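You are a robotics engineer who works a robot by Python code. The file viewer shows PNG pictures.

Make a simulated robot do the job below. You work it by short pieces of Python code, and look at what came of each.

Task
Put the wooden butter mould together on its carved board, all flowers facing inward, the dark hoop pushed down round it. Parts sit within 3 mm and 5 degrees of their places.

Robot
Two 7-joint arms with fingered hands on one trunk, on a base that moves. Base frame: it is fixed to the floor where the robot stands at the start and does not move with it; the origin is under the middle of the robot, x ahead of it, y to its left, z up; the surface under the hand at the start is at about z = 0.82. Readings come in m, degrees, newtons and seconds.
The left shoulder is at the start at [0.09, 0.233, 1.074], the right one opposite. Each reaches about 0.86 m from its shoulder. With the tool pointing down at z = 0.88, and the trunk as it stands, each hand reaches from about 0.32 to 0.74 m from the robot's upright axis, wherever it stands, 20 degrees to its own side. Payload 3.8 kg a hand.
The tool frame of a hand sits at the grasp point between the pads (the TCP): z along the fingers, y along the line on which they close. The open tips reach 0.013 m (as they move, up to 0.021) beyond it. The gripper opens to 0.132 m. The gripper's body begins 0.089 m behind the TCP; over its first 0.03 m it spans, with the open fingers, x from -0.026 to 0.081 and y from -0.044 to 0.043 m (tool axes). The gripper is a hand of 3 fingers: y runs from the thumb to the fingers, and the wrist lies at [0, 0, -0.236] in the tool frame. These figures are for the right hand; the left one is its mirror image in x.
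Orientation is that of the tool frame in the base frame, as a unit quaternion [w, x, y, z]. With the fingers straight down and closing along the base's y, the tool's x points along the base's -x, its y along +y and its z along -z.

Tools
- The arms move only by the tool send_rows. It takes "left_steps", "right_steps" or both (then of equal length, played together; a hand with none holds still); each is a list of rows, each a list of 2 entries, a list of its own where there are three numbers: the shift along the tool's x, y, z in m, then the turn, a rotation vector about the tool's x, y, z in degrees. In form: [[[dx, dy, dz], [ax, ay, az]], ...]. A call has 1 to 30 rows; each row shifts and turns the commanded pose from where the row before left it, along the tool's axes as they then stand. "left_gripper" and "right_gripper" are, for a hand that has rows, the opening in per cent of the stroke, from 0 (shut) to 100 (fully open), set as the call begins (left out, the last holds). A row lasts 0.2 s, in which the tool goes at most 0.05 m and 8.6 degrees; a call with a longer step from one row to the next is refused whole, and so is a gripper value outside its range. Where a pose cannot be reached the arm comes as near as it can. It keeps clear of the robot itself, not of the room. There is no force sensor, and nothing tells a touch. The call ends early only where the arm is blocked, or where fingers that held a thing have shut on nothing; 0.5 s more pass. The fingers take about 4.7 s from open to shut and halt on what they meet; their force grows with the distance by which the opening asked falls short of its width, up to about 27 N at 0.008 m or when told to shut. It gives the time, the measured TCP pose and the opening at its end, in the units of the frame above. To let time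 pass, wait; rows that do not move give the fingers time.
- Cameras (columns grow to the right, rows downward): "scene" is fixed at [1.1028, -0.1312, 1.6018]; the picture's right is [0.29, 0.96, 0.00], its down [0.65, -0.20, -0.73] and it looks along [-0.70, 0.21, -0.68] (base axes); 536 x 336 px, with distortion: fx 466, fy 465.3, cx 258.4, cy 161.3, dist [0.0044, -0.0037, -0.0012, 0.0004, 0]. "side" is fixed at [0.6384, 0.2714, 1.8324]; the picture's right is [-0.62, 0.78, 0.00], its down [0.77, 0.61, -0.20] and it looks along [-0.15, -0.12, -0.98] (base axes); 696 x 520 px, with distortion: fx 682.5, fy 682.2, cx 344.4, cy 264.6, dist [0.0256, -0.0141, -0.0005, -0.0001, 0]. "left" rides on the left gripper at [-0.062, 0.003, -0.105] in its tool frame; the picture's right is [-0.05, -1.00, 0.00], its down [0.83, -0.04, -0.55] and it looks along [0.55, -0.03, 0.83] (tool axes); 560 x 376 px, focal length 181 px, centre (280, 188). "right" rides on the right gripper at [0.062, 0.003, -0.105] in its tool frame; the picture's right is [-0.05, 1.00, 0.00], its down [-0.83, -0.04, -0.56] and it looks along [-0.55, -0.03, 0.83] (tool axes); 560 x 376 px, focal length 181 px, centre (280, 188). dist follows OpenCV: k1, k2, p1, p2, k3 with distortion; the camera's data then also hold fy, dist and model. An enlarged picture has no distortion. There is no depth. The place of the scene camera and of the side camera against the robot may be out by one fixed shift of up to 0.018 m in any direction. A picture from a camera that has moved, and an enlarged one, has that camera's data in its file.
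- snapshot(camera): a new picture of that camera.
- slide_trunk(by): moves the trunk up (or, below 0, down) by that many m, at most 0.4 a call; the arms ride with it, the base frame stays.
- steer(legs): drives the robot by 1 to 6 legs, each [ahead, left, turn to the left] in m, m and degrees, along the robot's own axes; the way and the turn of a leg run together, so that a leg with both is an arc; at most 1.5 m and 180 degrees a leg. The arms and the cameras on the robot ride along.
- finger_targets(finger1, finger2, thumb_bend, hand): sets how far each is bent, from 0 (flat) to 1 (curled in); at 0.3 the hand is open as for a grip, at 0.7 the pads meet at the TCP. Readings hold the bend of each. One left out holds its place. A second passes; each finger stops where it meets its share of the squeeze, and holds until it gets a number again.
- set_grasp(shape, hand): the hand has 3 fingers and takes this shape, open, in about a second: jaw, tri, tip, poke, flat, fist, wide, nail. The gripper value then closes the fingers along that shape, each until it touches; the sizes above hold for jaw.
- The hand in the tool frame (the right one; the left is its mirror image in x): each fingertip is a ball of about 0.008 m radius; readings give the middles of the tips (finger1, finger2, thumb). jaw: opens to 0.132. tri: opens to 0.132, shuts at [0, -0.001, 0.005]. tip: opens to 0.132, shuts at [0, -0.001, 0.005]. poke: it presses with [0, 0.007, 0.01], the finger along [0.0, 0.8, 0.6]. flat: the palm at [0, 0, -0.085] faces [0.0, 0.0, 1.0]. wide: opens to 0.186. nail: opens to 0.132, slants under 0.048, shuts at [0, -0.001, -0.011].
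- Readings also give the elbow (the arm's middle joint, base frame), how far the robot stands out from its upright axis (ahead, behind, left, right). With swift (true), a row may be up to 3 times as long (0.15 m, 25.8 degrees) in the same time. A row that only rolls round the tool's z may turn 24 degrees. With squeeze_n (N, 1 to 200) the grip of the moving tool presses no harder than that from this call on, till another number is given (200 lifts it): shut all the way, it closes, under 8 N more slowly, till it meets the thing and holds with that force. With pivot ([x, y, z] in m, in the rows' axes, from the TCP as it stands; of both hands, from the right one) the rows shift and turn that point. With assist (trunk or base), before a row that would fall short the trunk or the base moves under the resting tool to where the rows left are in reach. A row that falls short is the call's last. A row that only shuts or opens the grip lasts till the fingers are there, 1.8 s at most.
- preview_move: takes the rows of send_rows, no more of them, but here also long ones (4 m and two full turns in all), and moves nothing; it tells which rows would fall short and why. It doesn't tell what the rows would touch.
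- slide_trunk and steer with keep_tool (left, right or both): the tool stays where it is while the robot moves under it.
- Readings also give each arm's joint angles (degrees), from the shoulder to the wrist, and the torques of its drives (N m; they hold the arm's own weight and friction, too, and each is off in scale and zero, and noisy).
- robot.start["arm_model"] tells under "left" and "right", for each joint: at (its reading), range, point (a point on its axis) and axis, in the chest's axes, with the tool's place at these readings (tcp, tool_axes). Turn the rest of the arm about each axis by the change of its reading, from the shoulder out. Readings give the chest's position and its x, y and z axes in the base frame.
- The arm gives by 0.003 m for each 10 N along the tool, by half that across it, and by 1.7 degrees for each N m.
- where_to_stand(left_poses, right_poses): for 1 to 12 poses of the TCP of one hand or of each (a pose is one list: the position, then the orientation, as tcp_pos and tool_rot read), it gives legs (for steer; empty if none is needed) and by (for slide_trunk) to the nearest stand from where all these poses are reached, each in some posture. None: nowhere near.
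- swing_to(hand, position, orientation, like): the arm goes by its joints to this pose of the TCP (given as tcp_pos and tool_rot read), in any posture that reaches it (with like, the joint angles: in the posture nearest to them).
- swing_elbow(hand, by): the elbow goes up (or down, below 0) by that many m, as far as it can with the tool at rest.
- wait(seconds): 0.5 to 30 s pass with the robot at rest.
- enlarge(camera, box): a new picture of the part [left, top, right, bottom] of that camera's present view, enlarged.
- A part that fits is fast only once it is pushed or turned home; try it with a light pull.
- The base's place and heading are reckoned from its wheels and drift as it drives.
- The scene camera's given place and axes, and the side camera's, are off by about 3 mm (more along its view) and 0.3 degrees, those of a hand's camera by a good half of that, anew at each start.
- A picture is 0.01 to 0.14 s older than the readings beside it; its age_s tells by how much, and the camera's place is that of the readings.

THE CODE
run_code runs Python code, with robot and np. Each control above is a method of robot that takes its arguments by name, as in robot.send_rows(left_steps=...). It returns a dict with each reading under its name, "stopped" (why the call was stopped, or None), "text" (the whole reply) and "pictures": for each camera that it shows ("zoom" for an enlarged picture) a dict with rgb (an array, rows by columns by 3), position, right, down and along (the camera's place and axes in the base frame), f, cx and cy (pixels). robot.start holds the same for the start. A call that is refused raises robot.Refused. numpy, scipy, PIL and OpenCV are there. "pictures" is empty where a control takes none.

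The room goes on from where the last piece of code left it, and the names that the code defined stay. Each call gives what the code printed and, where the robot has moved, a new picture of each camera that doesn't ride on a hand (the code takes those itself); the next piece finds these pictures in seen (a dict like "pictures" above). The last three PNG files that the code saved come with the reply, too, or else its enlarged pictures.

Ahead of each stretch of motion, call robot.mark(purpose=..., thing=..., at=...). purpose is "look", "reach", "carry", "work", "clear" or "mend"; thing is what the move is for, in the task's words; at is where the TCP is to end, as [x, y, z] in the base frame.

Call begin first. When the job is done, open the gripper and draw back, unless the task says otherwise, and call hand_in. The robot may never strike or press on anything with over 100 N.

Request:
begin()

```text
The code runs in /workdir/runs/start0.
time: 0.0
left_tcp_pos: [0.4442, 0.4164, 1.0792]
left_tool_rot: [0.0, 0.0, 1.0, -0.001]
left_width: 0.132
left_shape: jaw
left_bend: [0.3, 0.3, 0.3]
left_fingertips: [[-0.0125, 0.0736, 0.0046], [0.0115, 0.0735, 0.0053], [0.0005, -0.075, 0.0042]]
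left_joint angles: [131.3, 99.9, -72.4, 94.3, -69.5, 115.2, -61.2]
left_joint torques: [8.29, -0.23, 4.87, -1.21, 0.02, -0.02, 0.14]
left_elbow: [0.1999, 0.5203, 1.1807]
right_tcp_pos: [0.438, -0.0432, 1.0258]
right_tool_rot: [0.0, 0.001, 1.0, 0.0]
right_width: 0.1318
right_shape: jaw
right_bend: [0.3, 0.3, 0.3]
right_fingertips: [[0.012, 0.0734, 0.0051], [-0.0118, 0.0737, 0.0051], [0.0, -0.0757, 0.0041]]
right_joint angles: [121.1, 45.3, -50.6, 101.1, 105.1, -114.1, -2.0]
right_joint torques: [10.55, 2.72, 7.63, -1.32, -0.12, 0.09, -0.07]
right_elbow: [0.3991, -0.3087, 1.1371]
trunk travel left (down, up): [-0.363, 0.118]
robot x, y, heading: [0.0018, -0.0002, 0.1]
stands out: [0.531, 0.28, 0.588, 0.377]
chest position: [0.0442, 0.0005, 1.0609]
chest axes: [[0.8837, 0.0, -0.4681], [0.0, 1.0, 0.0], [0.4681, 0.0, 0.8837]]
at 0 s; pictures: scene, side
```

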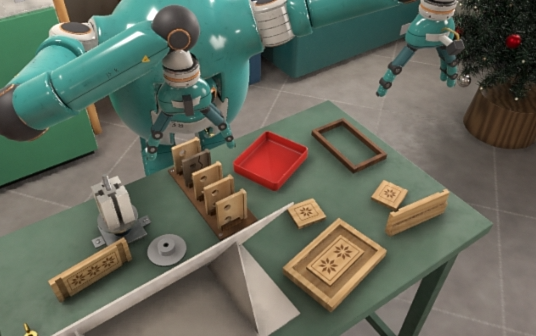

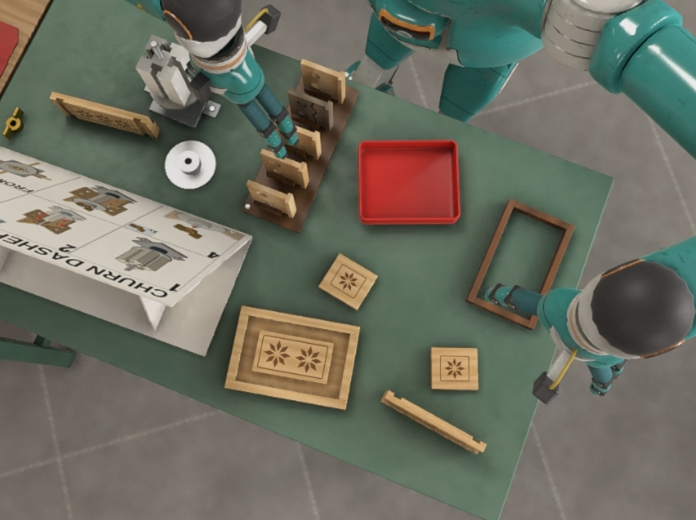

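```python
from PIL import Image
import json
print({k:(v if k not in ('pictures','text') else '') for k,v in robot.start.items()})
for k,v in robot.start['pictures'].items(): print(k,{a:b for a,b in v.items() if a!='rgb'})
Z={}
def zoom(cam,box,name):
    r=robot.enlarge(camera=cam,box=box)
    p=r['pictures']['zoom']; Z[name]=p
    Image.fromarray(p['rgb']).save(name+'.png')
    print(name,p['rgb'].shape,{a:b for a,b in p.items() if a!='rgb'})
    return p
zoom('side',[210,240,400,420],'s_board')
zoom('side',[370,330,510,470],'s_long1')
zoom('scene',[270,170,460,320],'c_board')
```

```text
{'stopped': None, 'text': '', 'time': 0.0, 'left_tcp_pos': [0.4442, 0.4164, 1.0792], 'left_tool_rot': [0.0, 0.0, 1.0, -0.001], 'left_width': 0.132, 'left_shape': 'jaw', 'left_bend': [0.3, 0.3, 0.3], 'left_fingertips': [[-0.0125, 0.0736, 0.0046], [0.0115, 0.0735, 0.0053], [0.0005, -0.075, 0.0042]], 'left_joint angles': [131.3, 99.9, -72.4, 94.3, -69.5, 115.2, -61.2], 'left_joint torques': [8.29, -0.23, 4.87, -1.21, 0.02, -0.02, 0.14], 'left_elbow': [0.1999, 0.5203, 1.1807], 'right_tcp_pos': [0.438, -0.0432, 1.0258], 'right_tool_rot': [0.0, 0.001, 1.0, 0.0], 'right_width': 0.1318, 'right_shape': 'jaw', 'right_bend': [0.3, 0.3, 0.3], 'right_fingertips': [[0.012, 0.0734, 0.0051], [-0.0118, 0.0737, 0.0051], [0.0, -0.0757, 0.0041]], 'right_joint angles': [121.1, 45.3, -50.6, 101.1, 105.1, -114.1, -2.0], 'right_joint torques': [10.55, 2.72, 7.63, -1.32, -0.12, 0.09, -0.07], 'right_elbow': [0.3991, -0.3087, 1.1371], 'trunk travel left (down, up)': [-0.363, 0.118], 'robot x, y, heading': [0.0018, -0.0002, 0.1], 'stands out': [0.531, 0.28, 0.588, 0.377], 'chest position': [0.0442, 0.0005, 1.0609], 'chest axes': [[0.8837, 0.0, -0.4681], [0.0, 1.0, 0.0], [0.4681, 0.0, 0.8837]], 'pictures': '', 'arm_model':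 {'left': {'at': [131.3, 99.86, -72.36, 94.27, -69.45, 115.16, -61.2], 'range': [[-66.0, 170.0], [-23.0, 147.0], [-147.0, 147.0], [2.0, 144.0], [-164.0, 164.0], [-115.0, 115.0], [-172.0, 172.0]], 'point': [[0.02, 0.1739, 0.0], [0.0353, 0.2329, 0.0323], [0.0446, 0.3221, 0.0685], [0.0813, 0.5195, 0.1758], [0.133, 0.5044, 0.2597], [0.2345, 0.4163, 0.411], [0.2603, 0.4163, 0.3624]], 'axis': [[0.0, -0.9553, -0.2955], [-0.66, -0.222, 0.7177], [-0.0958, -0.9227, -0.3735], [0.8547, 0.116, -0.5059], [-0.5016, 0.4354, -0.7476], [0.425, 0.8767, 0.2254], [-0.4687, 0.0001, 0.8834]], 'slides': [False, False, False, False, False, False, False], 'tcp': [0.3453, 0.4163, 0.2022], 'tool_axes': [[-0.8834, -0.0007, -0.4687], [-0.0006, 1.0, -0.0004], [0.4687, -0.0001, -0.8834]]}, 'right': {'at': [121.1, 45.3, -50.58, 101.14, 105.09, -114.13, -2.01], 'range': [[-66.0, 170.0], [-23.0, 147.0], [-147.0, 147.0], [2.0, 144.0], [-164.0, 164.0], [-115.0, 115.0], [-172.0, 172.0]], 'point': [[0.02, -0.1739, 0.0], [0.0375, -0.2338, 0.0296], [0.1105, -0.2643, 0.0851], [0.2805, -0.3098, 0.2295], [0.2869, -0.2272, 0.2849], [0.2541, -0.0427, 0.3613], [0.2799, -0.0427, 0.3127]], 'axis': [[0.0, -0.9553, 0.2955], [0.5165, -0.253, -0.818], [0.7553, -0.3155, 0.5745], [-0.6552, -0.3853, 0.6498], [-0.1619, 0.9118, 0.3774], [0.883, -0.0368, 0.4678], [0.4682, 0.0005, -0.8836]], 'slides': [False, False, False, False, False, False, False], 'tcp': [0.3648, -0.0426, 0.1525], 'tool_axes': [[-0.8836, 0.0018, -0.4682], [0.0013, 1.0, 0.0013], [0.4682, 0.0005, -0.8836]]}}}
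scene {'position': array([ 1.1028, -0.1312,  1.6018]), 'right': array([0.2886, 0.9575, 0.    ]), 'down': array([ 0.6528, -0.1968, -0.7315]), 'along': array([-0.7004,  0.2111, -0.6819]), 'f': 466.0, 'cx': 258.4, 'cy': 161.3, 'fy': 465.3, 'dist': array([ 0.0044, -0.0037, -0.0012,  0.0004,  0.    ]), 'model': 'radial', 'age_s': 0.088}
right {'position': array([ 0.3762, -0.0398,  1.1312]), 'right': array([0.053 , 0.9986, 0.0014]), 'down': array([ 0.8296, -0.0449,  0.5566]), 'along': array([ 0.5558, -0.0283, -0.8308]), 'f': 181.0, 'cx': 280.0, 'cy': 188.0, 'age_s': 0.047}
left {'position': array([0.506 , 0.4192, 1.1834]), 'right': array([ 5.360e-02, -9.986e-01, -9.000e-04]), 'down': array([-0.8309, -0.0451,  0.5544]), 'along': array([-0.5537, -0.0289, -0.8322]), 'f': 181.0, 'cx': 280.0, 'cy': 188.0, 'age_s': 0.044}
side {'position': array([0.6384, 0.2714, 1.8324]), 'right': array([-0.6214,  0.7835,  0.    ]), 'down': array([ 0.7682,  0.6092, -0.197 ]), 'along': array([-0.1543, -0.1224, -0.9804]), 'f': 682.5, 'cx': 344.4, 'cy': 264.6, 'fy': 682.2, 'dist': array([ 0.0256, -0.0141, -0.0005, -0.0001,  0.    ]), 'model': 'radial', 'age_s': 0.091}
s_board (517, 696, 3) {'position': array([0.6384, 0.2714, 1.8324]), 'right': array([-0.6214,  0.7835,  0.    ]), 'down': array([ 0.7682,  0.6092, -0.197 ]), 'along': array([-0.1543, -0.1224, -0.9804]), 'f': 1961.5, 'cx': 460.8, 'cy': 70.7, 'age_s': 0.091}
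s_long1 (517, 696, 3) {'position': array([0.6384, 0.2714, 1.8324]), 'right': array([-0.6214,  0.7835,  0.    ]), 'down': array([ 0.7682,  0.6092, -0.197 ]), 'along': array([-0.1543, -0.1224, -0.9804]), 'f': 2524.2, 'cx': -5.1, 'cy': -241.7, 'age_s': 0.091}
c_board (332, 536, 3) {'position': array([ 1.1028, -0.1312,  1.6018]), 'right': array([0.2886, 0.9575, 0.    ]), 'down': array([ 0.6528, -0.1968, -0.7315]), 'along': array([-0.7004,  0.2111, -0.6819]), 'f': 1028.4, 'cx': 32.8, 'cy': -19.4, 'age_s': 0.088}
at 0 s; pictures: s_board.png, s_long1.png, c_board.png
```

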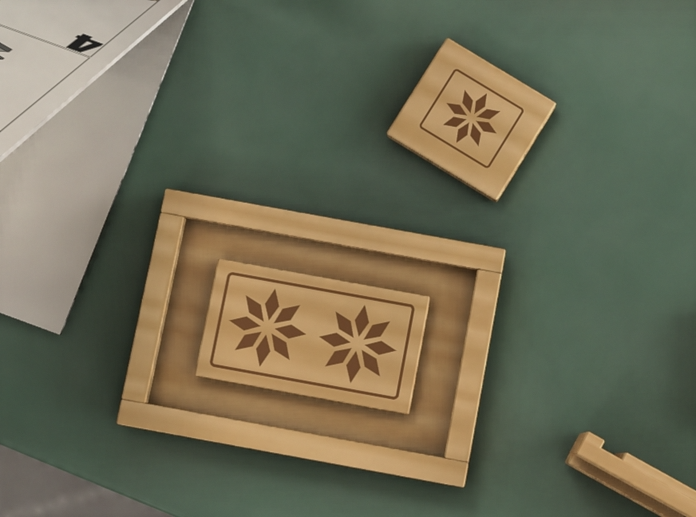

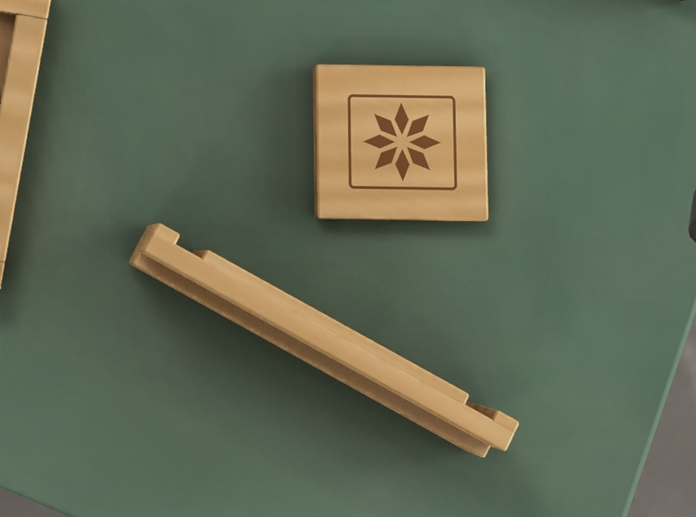

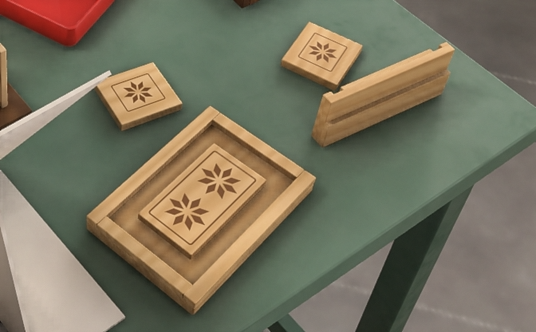

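```python
zoom('side',[40,60,180,170],'s_long2')
zoom('scene',[35,225,155,310],'c_long2')
zoom('scene',[365,170,465,240],'c_long1')
```

```text
s_long2 (517, 696, 3) {'position': array([0.6384, 0.2714, 1.8324]), 'right': array([-0.6214,  0.7835,  0.    ]), 'down': array([ 0.7682,  0.6092, -0.197 ]), 'along': array([-0.1543, -0.1224, -0.9804]), 'f': 3216.2, 'cx': 1447.3, 'cy': 960.6, 'age_s': 0.091}
c_long2 (332, 536, 3) {'position': array([ 1.1028, -0.1312,  1.6018]), 'right': array([0.2886, 0.9575, 0.    ]), 'down': array([ 0.6528, -0.1968, -0.7315]), 'along': array([-0.7004,  0.2111, -0.6819]), 'f': 1814.2, 'cx': 904.3, 'cy': -248.7, 'age_s': 0.088}
c_long1 (332, 536, 3) {'position': array([ 1.1028, -0.1312,  1.6018]), 'right': array([0.2886, 0.9575, 0.    ]), 'down': array([ 0.6528, -0.1968, -0.7315]), 'along': array([-0.7004,  0.2111, -0.6819]), 'f': 2204.7, 'cx': -472.4, 'cy': -41.4, 'age_s': 0.088}
at 0 s; pictures: s_long2.png, c_long2.png, c_long1.png
```

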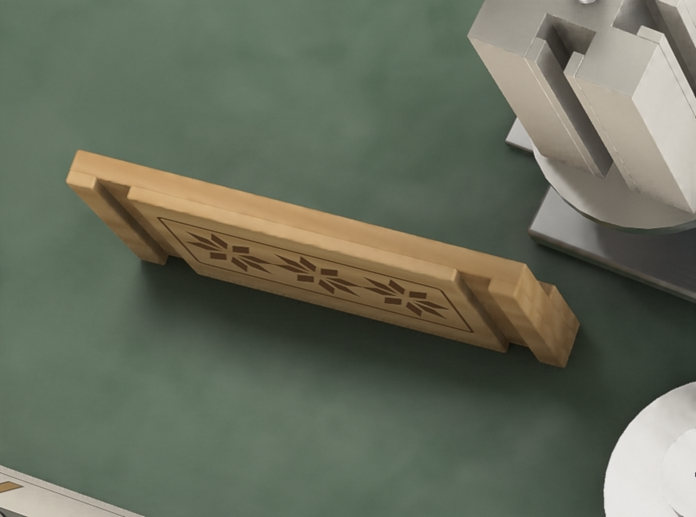

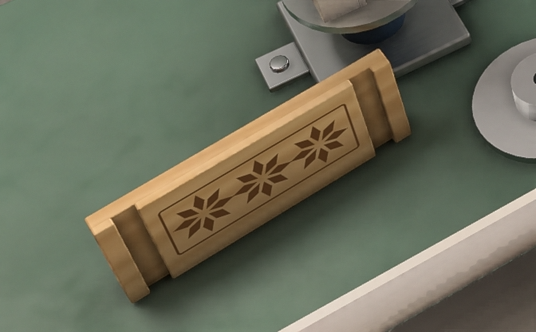

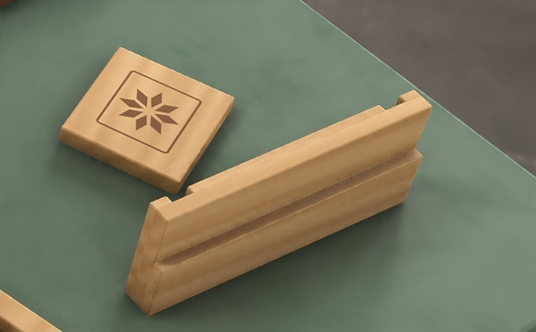

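```python
zoom('side',[440,190,610,340],'s_hoop')
zoom('scene',[300,110,400,180],'c_hoop')
zoom('scene',[275,210,395,315],'c_board2')
```

```text
s_hoop (517, 696, 3) {'position': array([0.6384, 0.2714, 1.8324]), 'right': array([-0.6214,  0.7835,  0.    ]), 'down': array([ 0.7682,  0.6092, -0.197 ]), 'along': array([-0.1543, -0.1224, -0.9804]), 'f': 2354.0, 'cx': -273.2, 'cy': 257.0, 'age_s': 0.091}
c_hoop (332, 536, 3) {'position': array([ 1.1028, -0.1312,  1.6018]), 'right': array([0.2886, 0.9575, 0.    ]), 'down': array([ 0.6528, -0.1968, -0.7315]), 'along': array([-0.7004,  0.2111, -0.6819]), 'f': 2207.3, 'cx': -165.8, 'cy': 242.9, 'age_s': 0.088}
c_board2 (332, 536, 3) {'position': array([ 1.1028, -0.1312,  1.6018]), 'right': array([0.2886, 0.9575, 0.    ]), 'down': array([ 0.6528, -0.1968, -0.7315]), 'along': array([-0.7004,  0.2111, -0.6819]), 'f': 1469.2, 'cx': 26.5, 'cy': -153.8, 'age_s': 0.088}
at 0 s; pictures: s_hoop.png, c_hoop.png, c_board2.png
```

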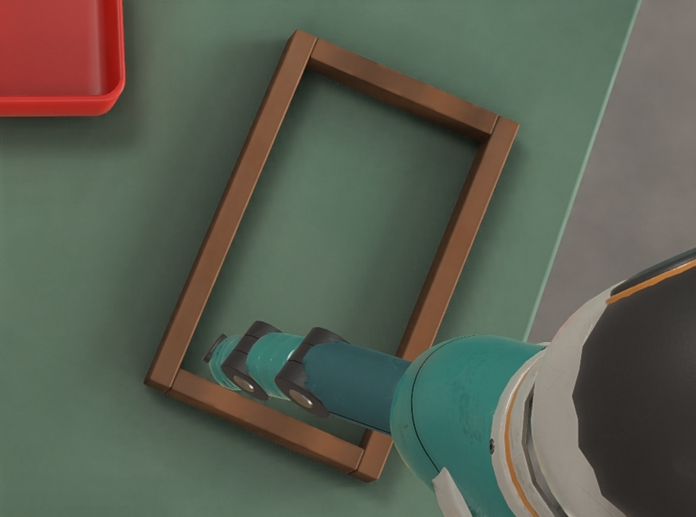

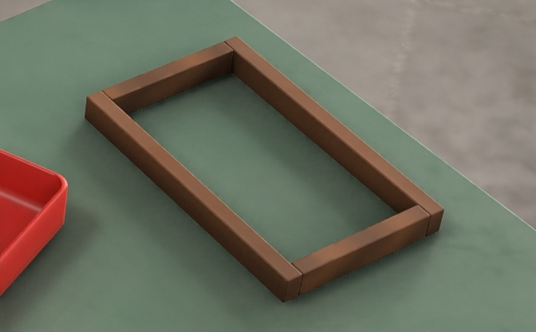

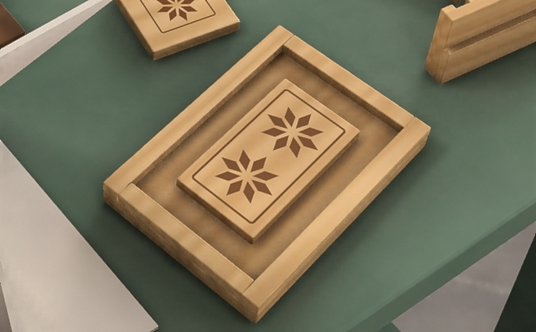

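```python
def snap(cam,name,scale=2):
    r=robot.snapshot(camera=cam)
    p=r['pictures'][cam]; Z[name]=p
    im=Image.fromarray(p['rgb']); im=im.resize((im.width*scale,im.height*scale),Image.LANCZOS); im.save(name+'.png')
    return p
snap('left','l0');snap('right','r0')
```

```text
at 0 s; pictures: l0.png, r0.png
```

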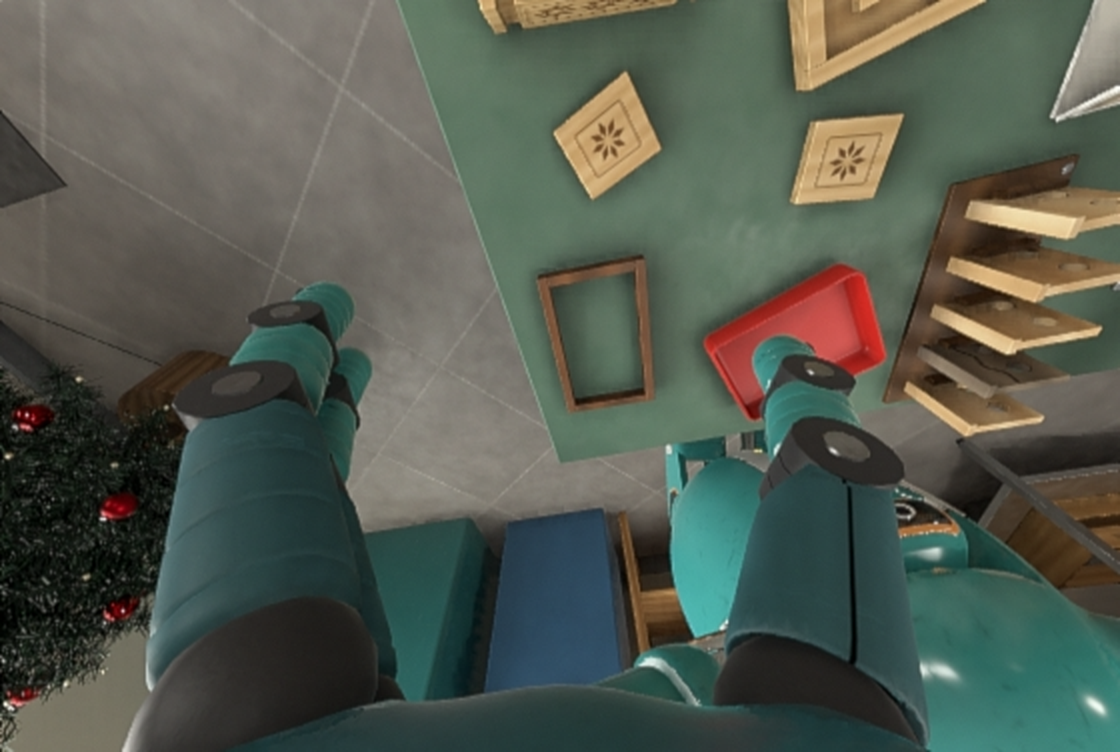

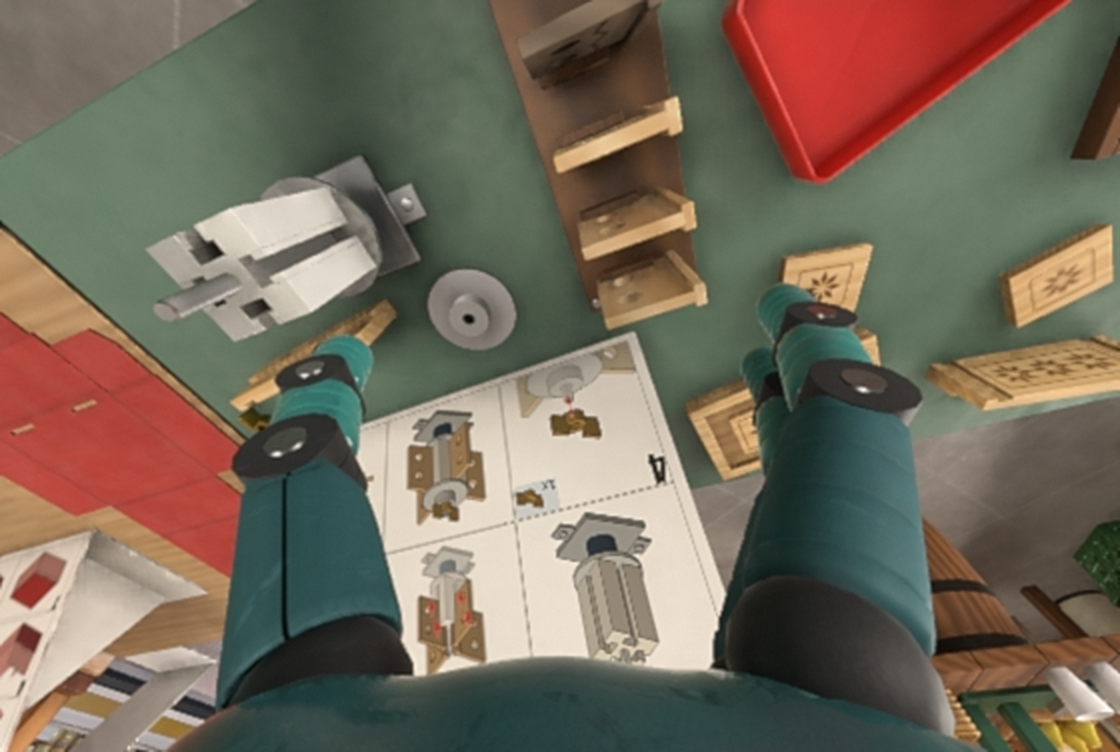

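```python
import cv2
from scipy.spatial.transform import Rotation as Rot
from scipy.optimize import least_squares
np.set_printoptions(precision=4,suppress=True,linewidth=160)
def camR(p):
    M=np.array([p['right'],p['down'],p['along']]).T
    U,S,Vt=np.linalg.svd(M); return U@Vt
def ray(p,u,v):
    d=camR(p)@np.array([(u-p['cx'])/p['f'],(v-p['cy'])/p.get('fy',p['f']),1.]); return np.array(p['position']),d/np.linalg.norm(d)
def proj(p,X):
    X=np.atleast_2d(X); c=(X-p['position'])@camR(p)
    return np.stack([p['cx']+p['f']*c[:,0]/c[:,2],p['cy']+p.get('fy',p['f'])*c[:,1]/c[:,2]],1)
def onz(p,u,v,z):
    o,d=ray(p,u,v); return o+d*(z-o[2])/d[2]
def tri(*obs):
    A=np.zeros((3,3));b=np.zeros(3);rs=[]
    for n,u,v in obs:
        o,d=ray(Z[n],u,v);P=np.eye(3)-np.outer(d,d);A+=P;b+=P@o;rs.append((o,P))
    X=np.linalg.solve(A,b); return X,[round(float(np.linalg.norm(P@(X-o))),4) for o,P in rs]
print('board rim')
for a,b in [((165,189),(104,181)),((506,249),(281,25)),((465,487),(431,126)),((118,423),(257,308))]:
    print(tri(('s_board',*a),('c_board2',*b)))
print('plaque')
for a,b in [((219,260),(178,178)),((430,296),(286,79)),((409,413),(360,130)),((197,375),(252,238))]:
    print(tri(('s_board',*a),('c_board2',*b)))
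print('endA')
for a,b,c in [((316,65),(121,46),(593,197)),((486,67),(234,96),(555,132)),((489,220),(180,181),(626,71)),((318,218),(62,127),(661,147))]:
    print(tri(('s_long1',*a),('c_long1',*b)),tri(('s_long1',*a),('l0',c[0]/2,c[1]/2)))
print('hoop')
for a,b,c in [((297,30),(87,96),(654,398)),((519,124),(236,36),(570,410)),((377,481),(444,209),(538,275)),((146,381),(287,282),(643,255))]:
    print(tri(('s_hoop',*a),('c_hoop',*b)),tri(('s_hoop',*a),('l0',c[0]/2,c[1]/2)))
print('long1')
for a,b in [((160,223),(162,197)),((519,422),(416,90))]:
    print(tri(('s_long1',*a),('c_long1',*b)))
print('long2')
for a,b in [((79,150),(85,218)),((529,264),(378,49)),((564,367),(410,136)),((141,260),(133,303))]:
    print(tri(('s_long2',*a),('c_long2',*b)))
```

```text
board rim
(array([0.6226, 0.0654, 0.8395]), [0.0025, 0.0025])
(array([0.5384, 0.2206, 0.8374]), [0.0025, 0.0025])
(array([0.6435, 0.2773, 0.839 ]), [0.0031, 0.0031])
(array([0.7271, 0.1222, 0.8366]), [0.0028, 0.0028])
plaque
(array([0.6332, 0.1099, 0.8385]), [0.0027, 0.0027])
(array([0.581 , 0.2053, 0.8369]), [0.0024, 0.0024])
(array([0.6328, 0.2331, 0.8382]), [0.0029, 0.0029])
(array([0.6842, 0.1377, 0.8366]), [0.003, 0.003])
endA
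(array([0.5106, 0.3217, 0.8994]), [0.0035, 0.0035]) (array([0.4153, 0.3463, 0.3379]), [0.0147, 0.0147])
(array([0.474 , 0.3949, 0.8198]), [0.0257, 0.0257]) (array([0.4927, 0.393 , 0.9454]), [0.0326, 0.0326])
(array([0.4867, 0.4154, 0.7449]), [0.0107, 0.0107]) (array([0.5277, 0.3914, 0.9877]), [0.0025, 0.0025])
(array([0.5292, 0.3313, 0.8501]), [0.0318, 0.0318]) (array([0.5256, 0.3503, 0.8648]), [0.0239, 0.0239])
hoop
(array([0.2416, 0.2774, 0.8319]), [0.0038, 0.0038]) (array([0.234 , 0.2824, 0.8119]), [0.0027, 0.0027])
(array([0.2158, 0.3786, 0.8319]), [0.004, 0.004]) (array([0.208 , 0.3872, 0.8117]), [0.0036, 0.0036])
(array([0.383 , 0.4202, 0.8335]), [0.0041, 0.0041]) (array([0.3606, 0.4385, 0.7388]), [0.0012, 0.0012])
(array([0.4097, 0.318 , 0.834 ]), [0.0038, 0.0038]) (array([0.4012, 0.3235, 0.782 ]), [0.0008, 0.0008])
long1
(array([0.5877, 0.3088, 0.8838]), [0.0012, 0.0012])
(array([0.5613, 0.4544, 0.8788]), [0.003, 0.003])
long2
(array([ 0.5518, -0.3562,  0.8767]), [0.0018, 0.0018])
(array([ 0.491 , -0.219 ,  0.8749]), [0.0023, 0.0023])
(array([ 0.5022, -0.2156,  0.815 ]), [0.002, 0.002])
(array([ 0.5626, -0.3513,  0.8175]), [0.0019, 0.0019])
at 0 s; pictures: none, as the robot has not moved
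```

```python
def zoom(cam,box,name,scale=1,quiet=True):
    r=robot.enlarge(camera=cam,box=[int(b) for b in box])
    p=r['pictures']['zoom']; Z[name]=p; p['cam']=cam
    im=Image.fromarray(p['rgb']); 
    if scale!=1: im=im.resize((int(im.width*scale),int(im.height*scale)),Image.BICUBIC)
    im.save(name+'.png')
    if not quiet: print(name,p['rgb'].shape,p['f'],p['cx'],p['cy'])
    return p
zoom('side',[397,325,513,412],'s_eA',quiet=False)
zoom('side',[290,238,406,325],'s_eB',quiet=False)
zoom('scene',[262,185,352,241],'c_eB',2,quiet=False)
```

```text
s_eA (517, 696, 3) 4057.2 -308.7 -358.8
s_eB (517, 696, 3) 4057.2 326.6 157.9
c_eB (332, 536, 3) 2754.2 -19.3 -140.5
at 0 s; pictures: s_eA.png, s_eB.png, c_eB.png
```

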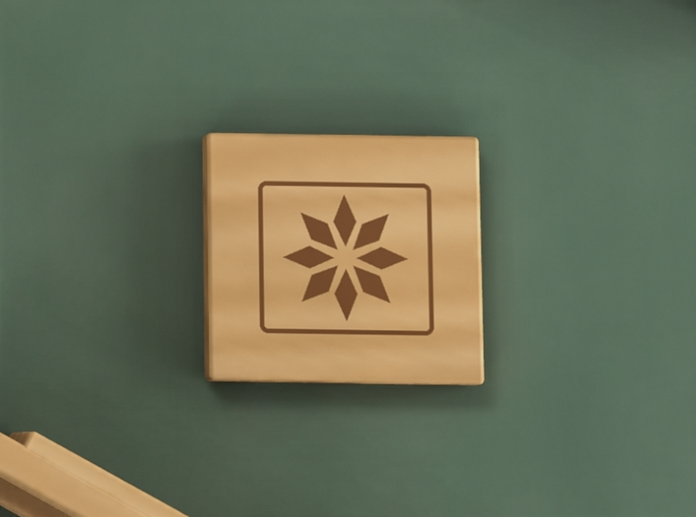

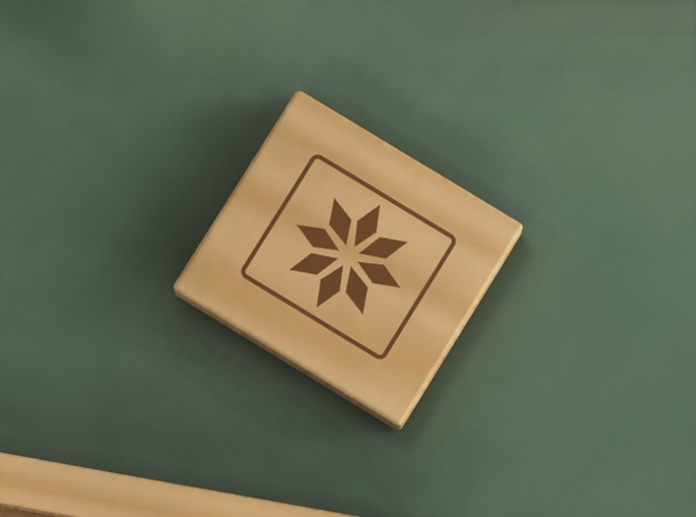

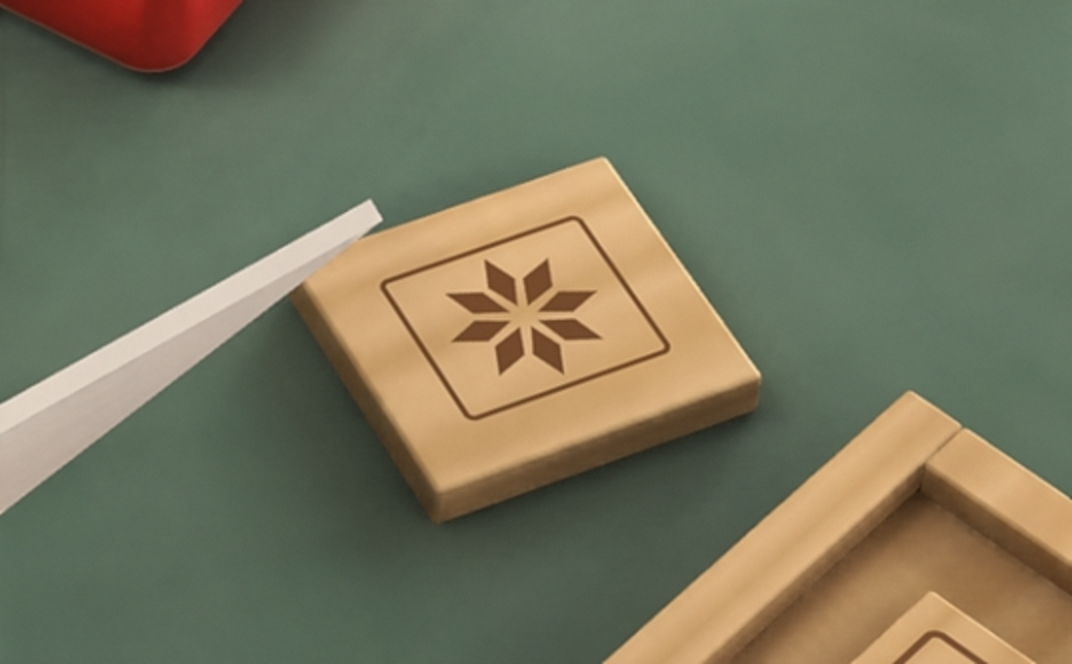

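```python
zoom('left',[230,0,380,105],'l_eA',2,quiet=False)
zoom('left',[360,0,510,105],'l_eB',2,quiet=False)
zoom('right',[440,105,560,215],'r_eA',2,quiet=False)
```

```text
l_eA (376, 560, 3) 648.1 190.5 673.2
l_eB (376, 560, 3) 648.1 -275.0 673.2
r_eA (376, 560, 3) 618.6 -397.1 283.7
at 0 s; pictures: l_eA.png, l_eB.png, r_eA.png
```

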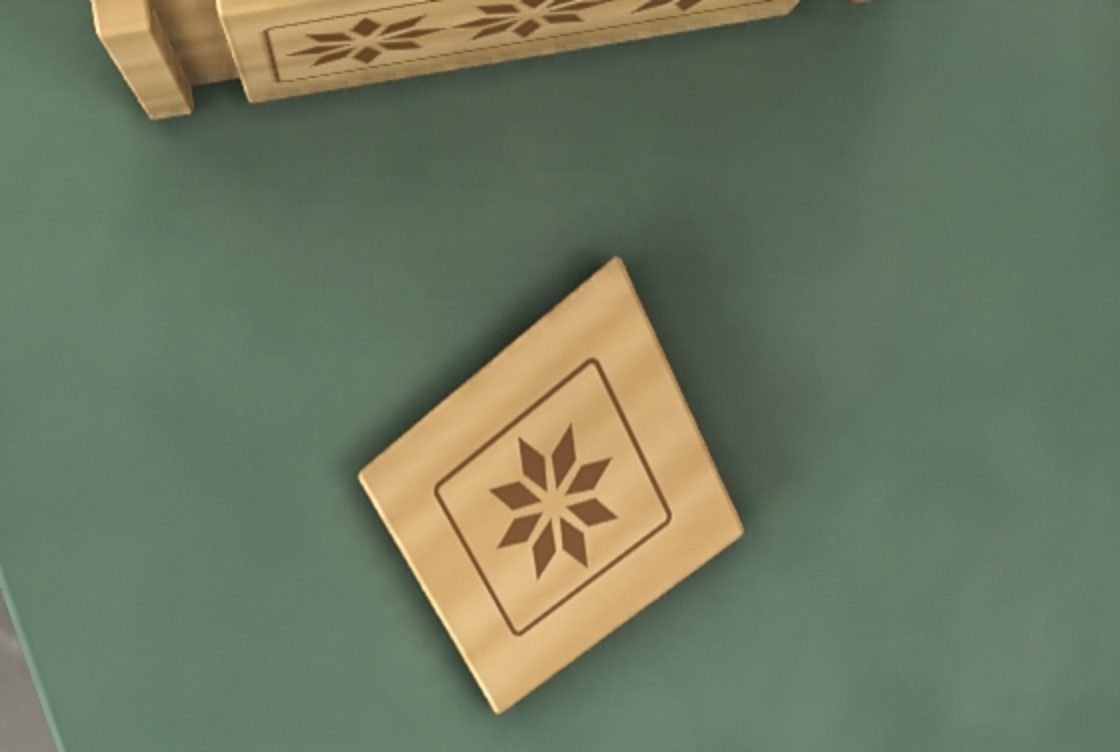

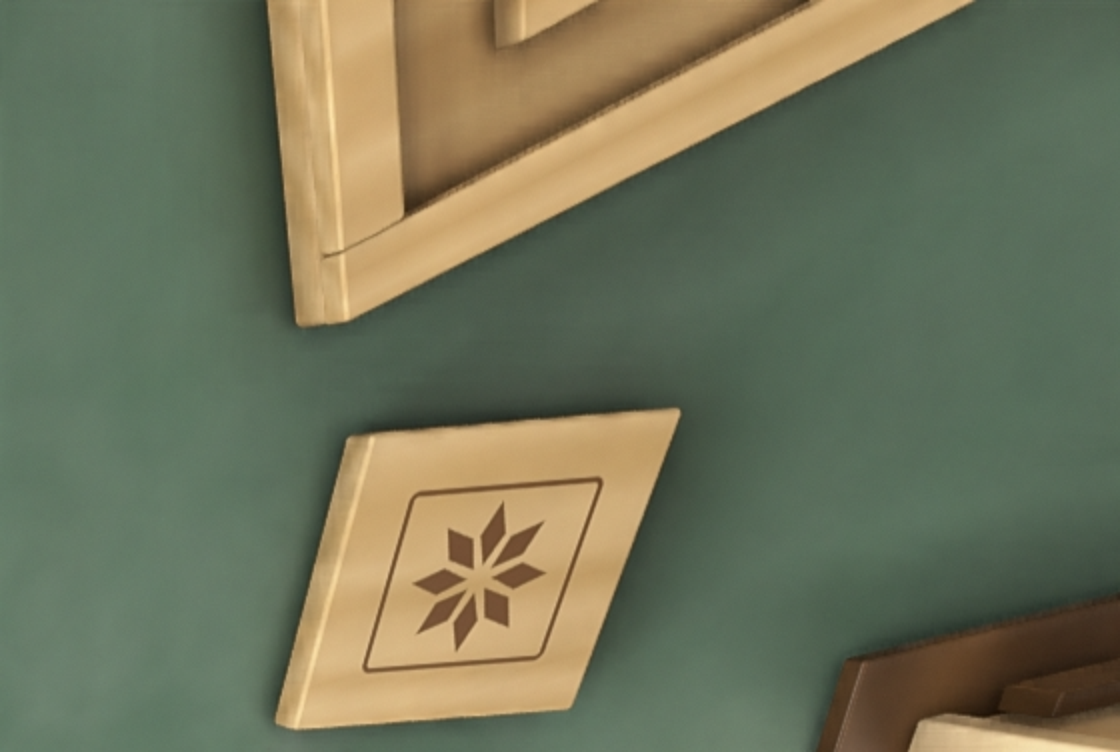

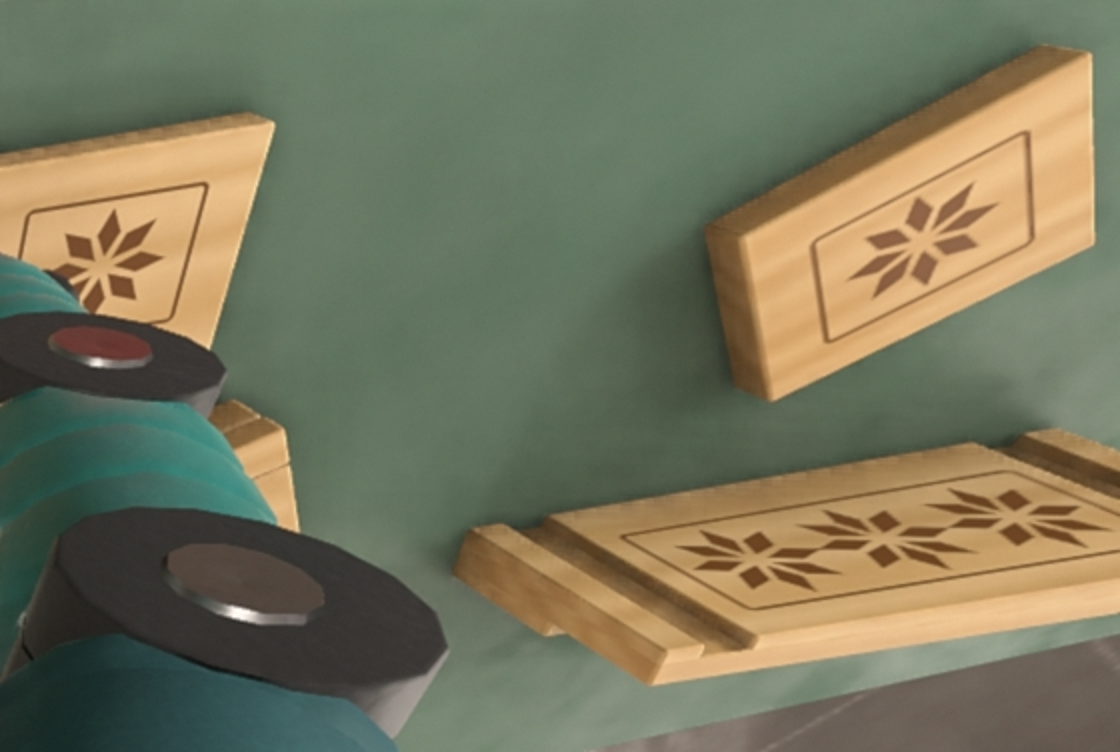

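```python
for n in Z:
    if 'cam' not in Z[n]: Z[n]['cam']={'s':'side','c':'scene','l':'left','r':'right'}[n[0]]
CAMS=['side','scene','left','right']
cal=np.zeros(27)
def campose(p,c=None):
    c=cal if c is None else c
    i=CAMS.index(p['cam']); q=c[3+6*i:9+6*i]
    if '_R' not in p: p['_R']=camR(p)
    R=p['_R']; o=np.array(p['position'])+R@q[:3]+(c[:3] if i<2 else 0)
    return o,R@Rot.from_rotvec(q[3:]).as_matrix()
def proj(p,X,c=None):
    o,R=campose(p,c); k=(np.atleast_2d(X)-o)@R
    return np.stack([p['cx']+p['f']*k[:,0]/k[:,2],p['cy']+p.get('fy',p['f'])*k[:,1]/k[:,2]],1)
def ray(p,u,v):
    o,R=campose(p); d=R@np.array([(u-p['cx'])/p['f'],(v-p['cy'])/p.get('fy',p['f']),1.]); return o,d/np.linalg.norm(d)
d2r=np.pi/180
calsig=np.r_[[.008]*3,[.002,.002,.004],[.2*d2r]*3,[.002,.002,.004],[.2*d2r]*3,[.0012,.0012,.002],[.12*d2r]*3,[.0012,.0012,.002],[.12*d2r]*3]
h=lambda n,u,v:(n,(u-.5)/2,(v-.5)/2)
PTS={
'A_TL':[('s_eA',208,133),h('l_eA',744,531),h('r_eA',744,236),('c_long1',62,127)],
'A_TR':[('s_eA',479,138),h('l_eA',497,714),h('r_eA',1091,54),('c_long1',121,46)],
'A_BR':[('s_eA',484,384),h('l_eA',359,476),h('r_eA',1094,245),('c_long1',234,96)],
'A_BL':[('s_eA',211,380),h('l_eA',618,257),h('r_eA',771,401),('c_long1',180,181)],
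'A_c':[('s_eA',345.5,258),h('l_eA',554,503),h('r_eA',922,240),('c_long1',149,111)],
'B_1':[('s_eB',300,90),h('l_eB',573,708)],
'B_2':[('s_eB',523,225),h('l_eB',297,729),h('c_eB',604,156),h('r_eA',275,123)],
'B_3':[('s_eB',402,426),h('l_eB',370,434),h('c_eB',761,377)],
'B_4':[('s_eB',174,288),h('l_eB',681,408),h('c_eB',437,491)],
'B_c':[('s_eB',348,256),h('l_eB',479,578),h('c_eB',524,316),h('r_eA',103,265)],
'b1':[('s_board',165,189),('c_board2',104,181)],
'b2':[('s_board',506,249),('c_board2',281,25),h('l_eB',349,321),h('r_eA',286,430)],
'b3':[('s_board',465,487),('c_board2',431,126)],
'b4':[('s_board',118,423),('c_board2',257,308)],
'p1':[('s_board',219,260),('c_board2',178,178)],
'p2':[('s_board',430,296),('c_board2',286,79),h('l_eB',524,40)],
'p3':[('s_board',409,413),('c_board2',360,130)],
'p4':[('s_board',197,375),('c_board2',252,238)],
'h1':[('s_hoop',297,30),('c_hoop',87,96),h('l0',654,398)],
'h2':[('s_hoop',519,124),('c_hoop',236,36),h('l0',570,410)],
'h3':[('s_hoop',379,478),('c_hoop',444,209)],
'h4':[('s_hoop',146,379),('c_hoop',287,282)],
'L2a':[('s_long2',79,150),('c_long2',85,218)],
'L2b':[('s_long2',529,264),('c_long2',378,49)],
'L2c':[('s_long2',564,367),('c_long2',410,136)],
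'L2d':[('s_long2',141,260),('c_long2',133,303)],
}
names=list(PTS)
X0=np.array([tri(*PTS[n])[0] for n in names])
def res(x):
    c=x[:27];X=x[27:].reshape(-1,3);r=[c/calsig]
    for n,P in zip(names,X):
        for im,u,v in PTS[n]:
            p=Z[im]; dist=(P-p['position'])@p['along']
            r.append((proj(p,P,c)[0]-[u,v])*dist/p['f']/(0.0003 if n.endswith('_c') else 0.0007))
    return np.concatenate(r)
s=least_squares(res,np.r_[cal,X0.ravel()],x_scale=0.001)
cal=s.x[:27];XX=dict(zip(names,s.x[27:].reshape(-1,3)))
cov=np.linalg.inv(s.jac.T@s.jac);sd=np.sqrt(np.diag(cov))
print(cal[:3],cal[3:].reshape(4,6),np.sqrt(np.mean(s.fun**2)))
for i,n in enumerate(names): print(n,XX[n],sd[27+3*i:30+3*i])
D=lambda a,b:round(np.linalg.norm(XX[a]-XX[b]),4)
print(D('A_TL','A_TR'),D('A_TR','A_BR'),D('B_1','B_2'),D('B_2','B_3'),D('b1','b2'),D('b2','b3'),D('p1','p2'),D('p2','p3'),D('h1','h2'),D('h2','h3'),D('L2a','L2b'))
```

```text
[0.0009 0.0144 0.0033] [[-0.0005 -0.0005  0.0017 -0.0008 -0.0012 -0.0016]
 [ 0.0016 -0.0006 -0.0007 -0.0039  0.0034  0.0015]
 [-0.0003  0.0003  0.0005 -0.0025 -0.0023  0.0006]
 [-0.0005  0.0003  0.0007 -0.0004 -0.0004 -0.001 ]] 0.4300071567491912
A_TL [0.4996 0.3361 0.8295] [0.0012 0.0012 0.0019]
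A_TR [0.4591 0.389  0.829 ] [0.0012 0.0013 0.002 ]
A_BR [0.506  0.4251 0.8294] [0.0012 0.0014 0.002 ]
A_BL [0.5467 0.3726 0.8294] [0.0012 0.0013 0.0019]
A_c [0.5028 0.3806 0.8298] [0.0012 0.0012 0.0018]
B_1 [0.473  0.1432 0.8314] [0.0012 0.0014 0.0024]
B_2 [0.4651 0.2081 0.8297] [0.0012 0.0011 0.0018]
B_3 [0.524  0.2159 0.8291] [0.0012 0.0012 0.0019]
B_4 [0.5322 0.1497 0.8296] [0.0012 0.0012 0.0019]
B_c [0.4986 0.179  0.8303] [0.0011 0.0011 0.0017]
b1 [0.6262 0.081  0.8419] [0.0015 0.0013 0.0023]
b2 [0.5425 0.2358 0.8403] [0.0012 0.0011 0.0018]
b3 [0.6471 0.293  0.8406] [0.0015 0.0013 0.0023]
b4 [0.7306 0.1378 0.8387] [0.0016 0.0014 0.0023]
p1 [0.6368 0.1255 0.8408] [0.0015 0.0013 0.0023]
p2 [0.5851 0.2206 0.84  ] [0.0013 0.0012 0.0018]
p3 [0.6364 0.2488 0.84  ] [0.0015 0.0013 0.0022]
p4 [0.6877 0.1533 0.8387] [0.0016 0.0013 0.0023]
h1 [0.2458 0.2933 0.8333] [0.0016 0.0012 0.0023]
h2 [0.2205 0.3941 0.8331] [0.0019 0.0014 0.0025]
h3 [0.3852 0.4366 0.8332] [0.0015 0.0015 0.0025]
h4 [0.4131 0.3335 0.8354] [0.0014 0.0013 0.0024]
L2a [ 0.5556 -0.3394  0.8808] [0.0017 0.0024 0.0027]
L2b [ 0.4949 -0.2026  0.8786] [0.0016 0.0019 0.0025]
L2c [ 0.5062 -0.1992  0.8187] [0.0016 0.002  0.0026]
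L2d [ 0.5664 -0.3347  0.8215] [0.0017 0.0024 0.0029]
0.0666 0.0592 0.0654 0.0595 0.176 0.1193 0.1082 0.0585 0.104 0.17 0.1497
at 0 s; pictures: none, as the robot has not moved
```

```python
zoom('side',[205,295,321,382],'s_b1',1.6)
zoom('side',[265,330,381,417],'s_b2',1.6)
zoom('scene',[300,213,390,269],'c_b1',2)
```

```text
at 0 s; pictures: s_b1.png, s_b2.png, c_b1.png
```

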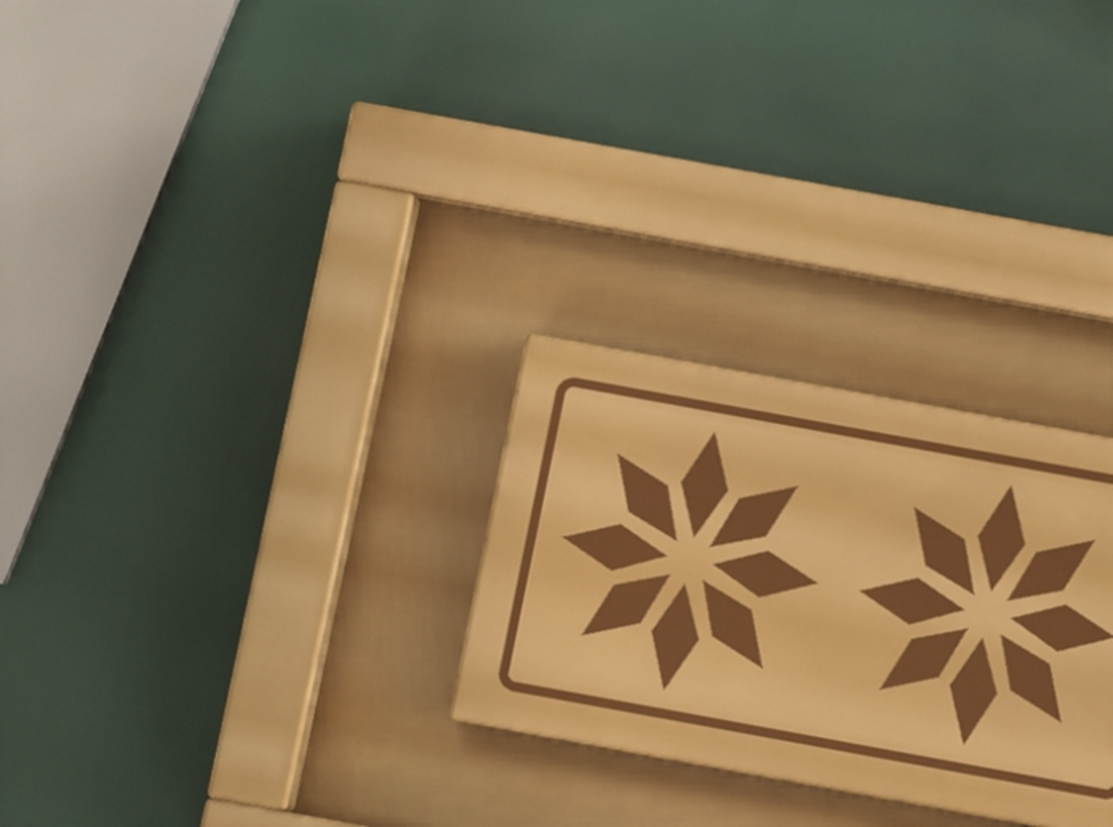

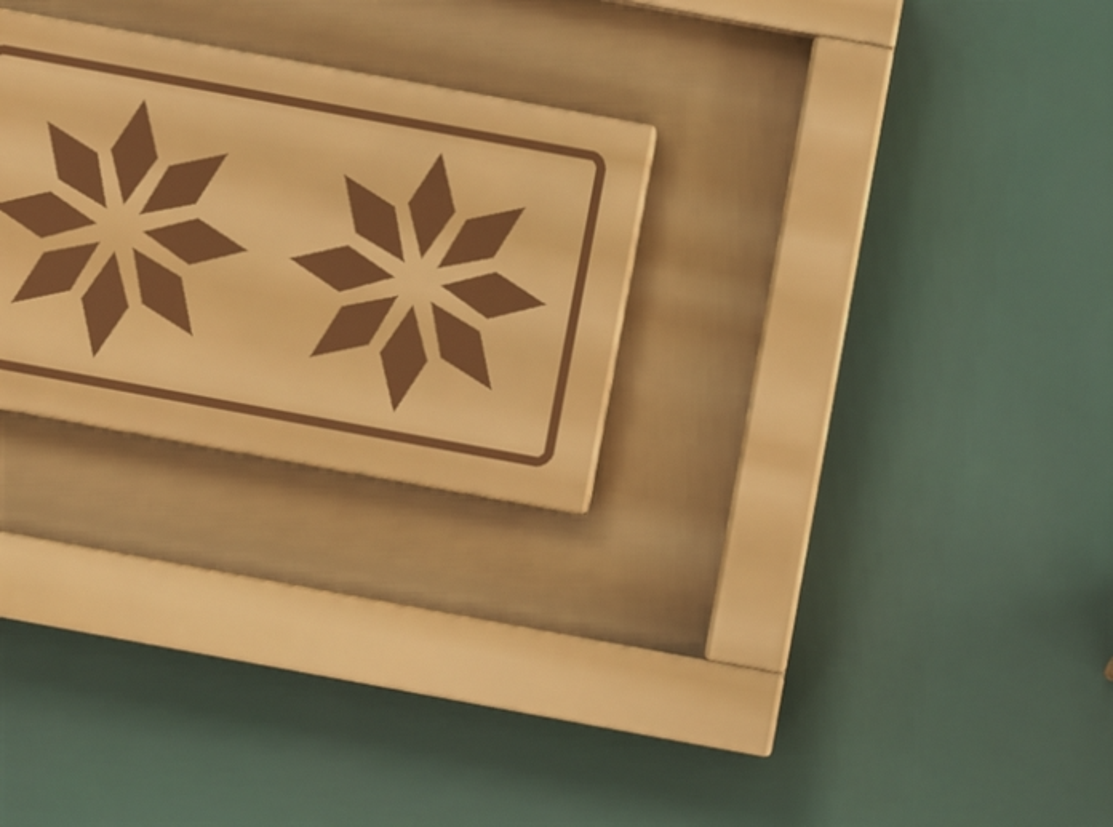

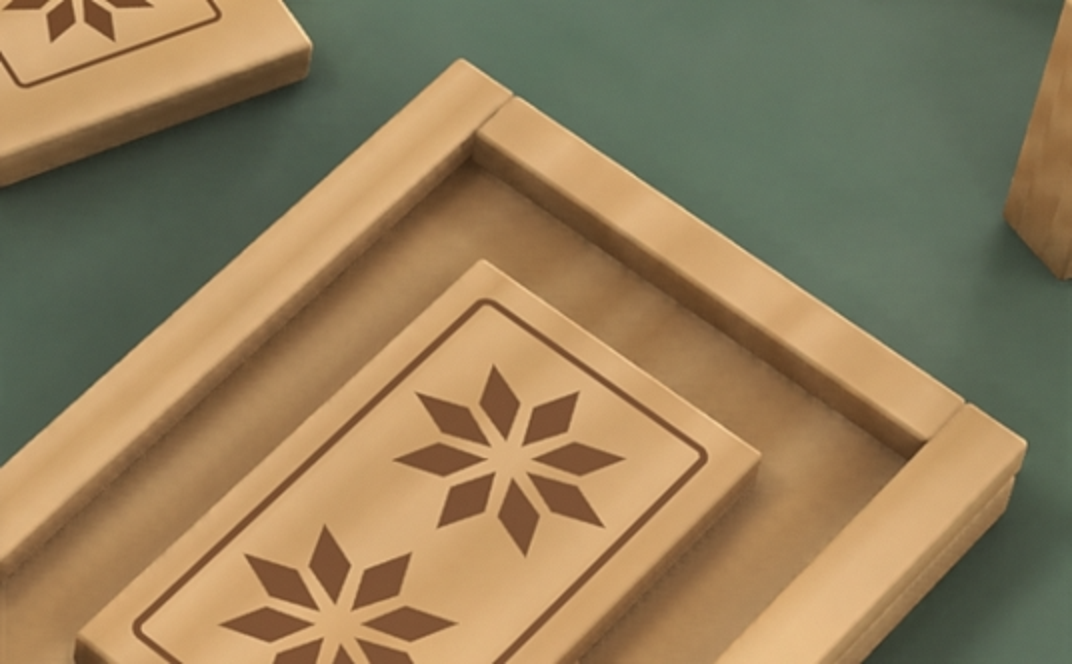

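```python
zoom('scene',[278,257,368,313],'c_b2',2)
zoom('side',[375,378,491,465],'s_L1',1.6)
zoom('side',[46,72,162,159],'s_L2',1.6)
zoom('scene',[372,183,462,239],'c_L1',2)
```

```text
at 0 s; pictures: s_L1.png, s_L2.png, c_L1.png
```

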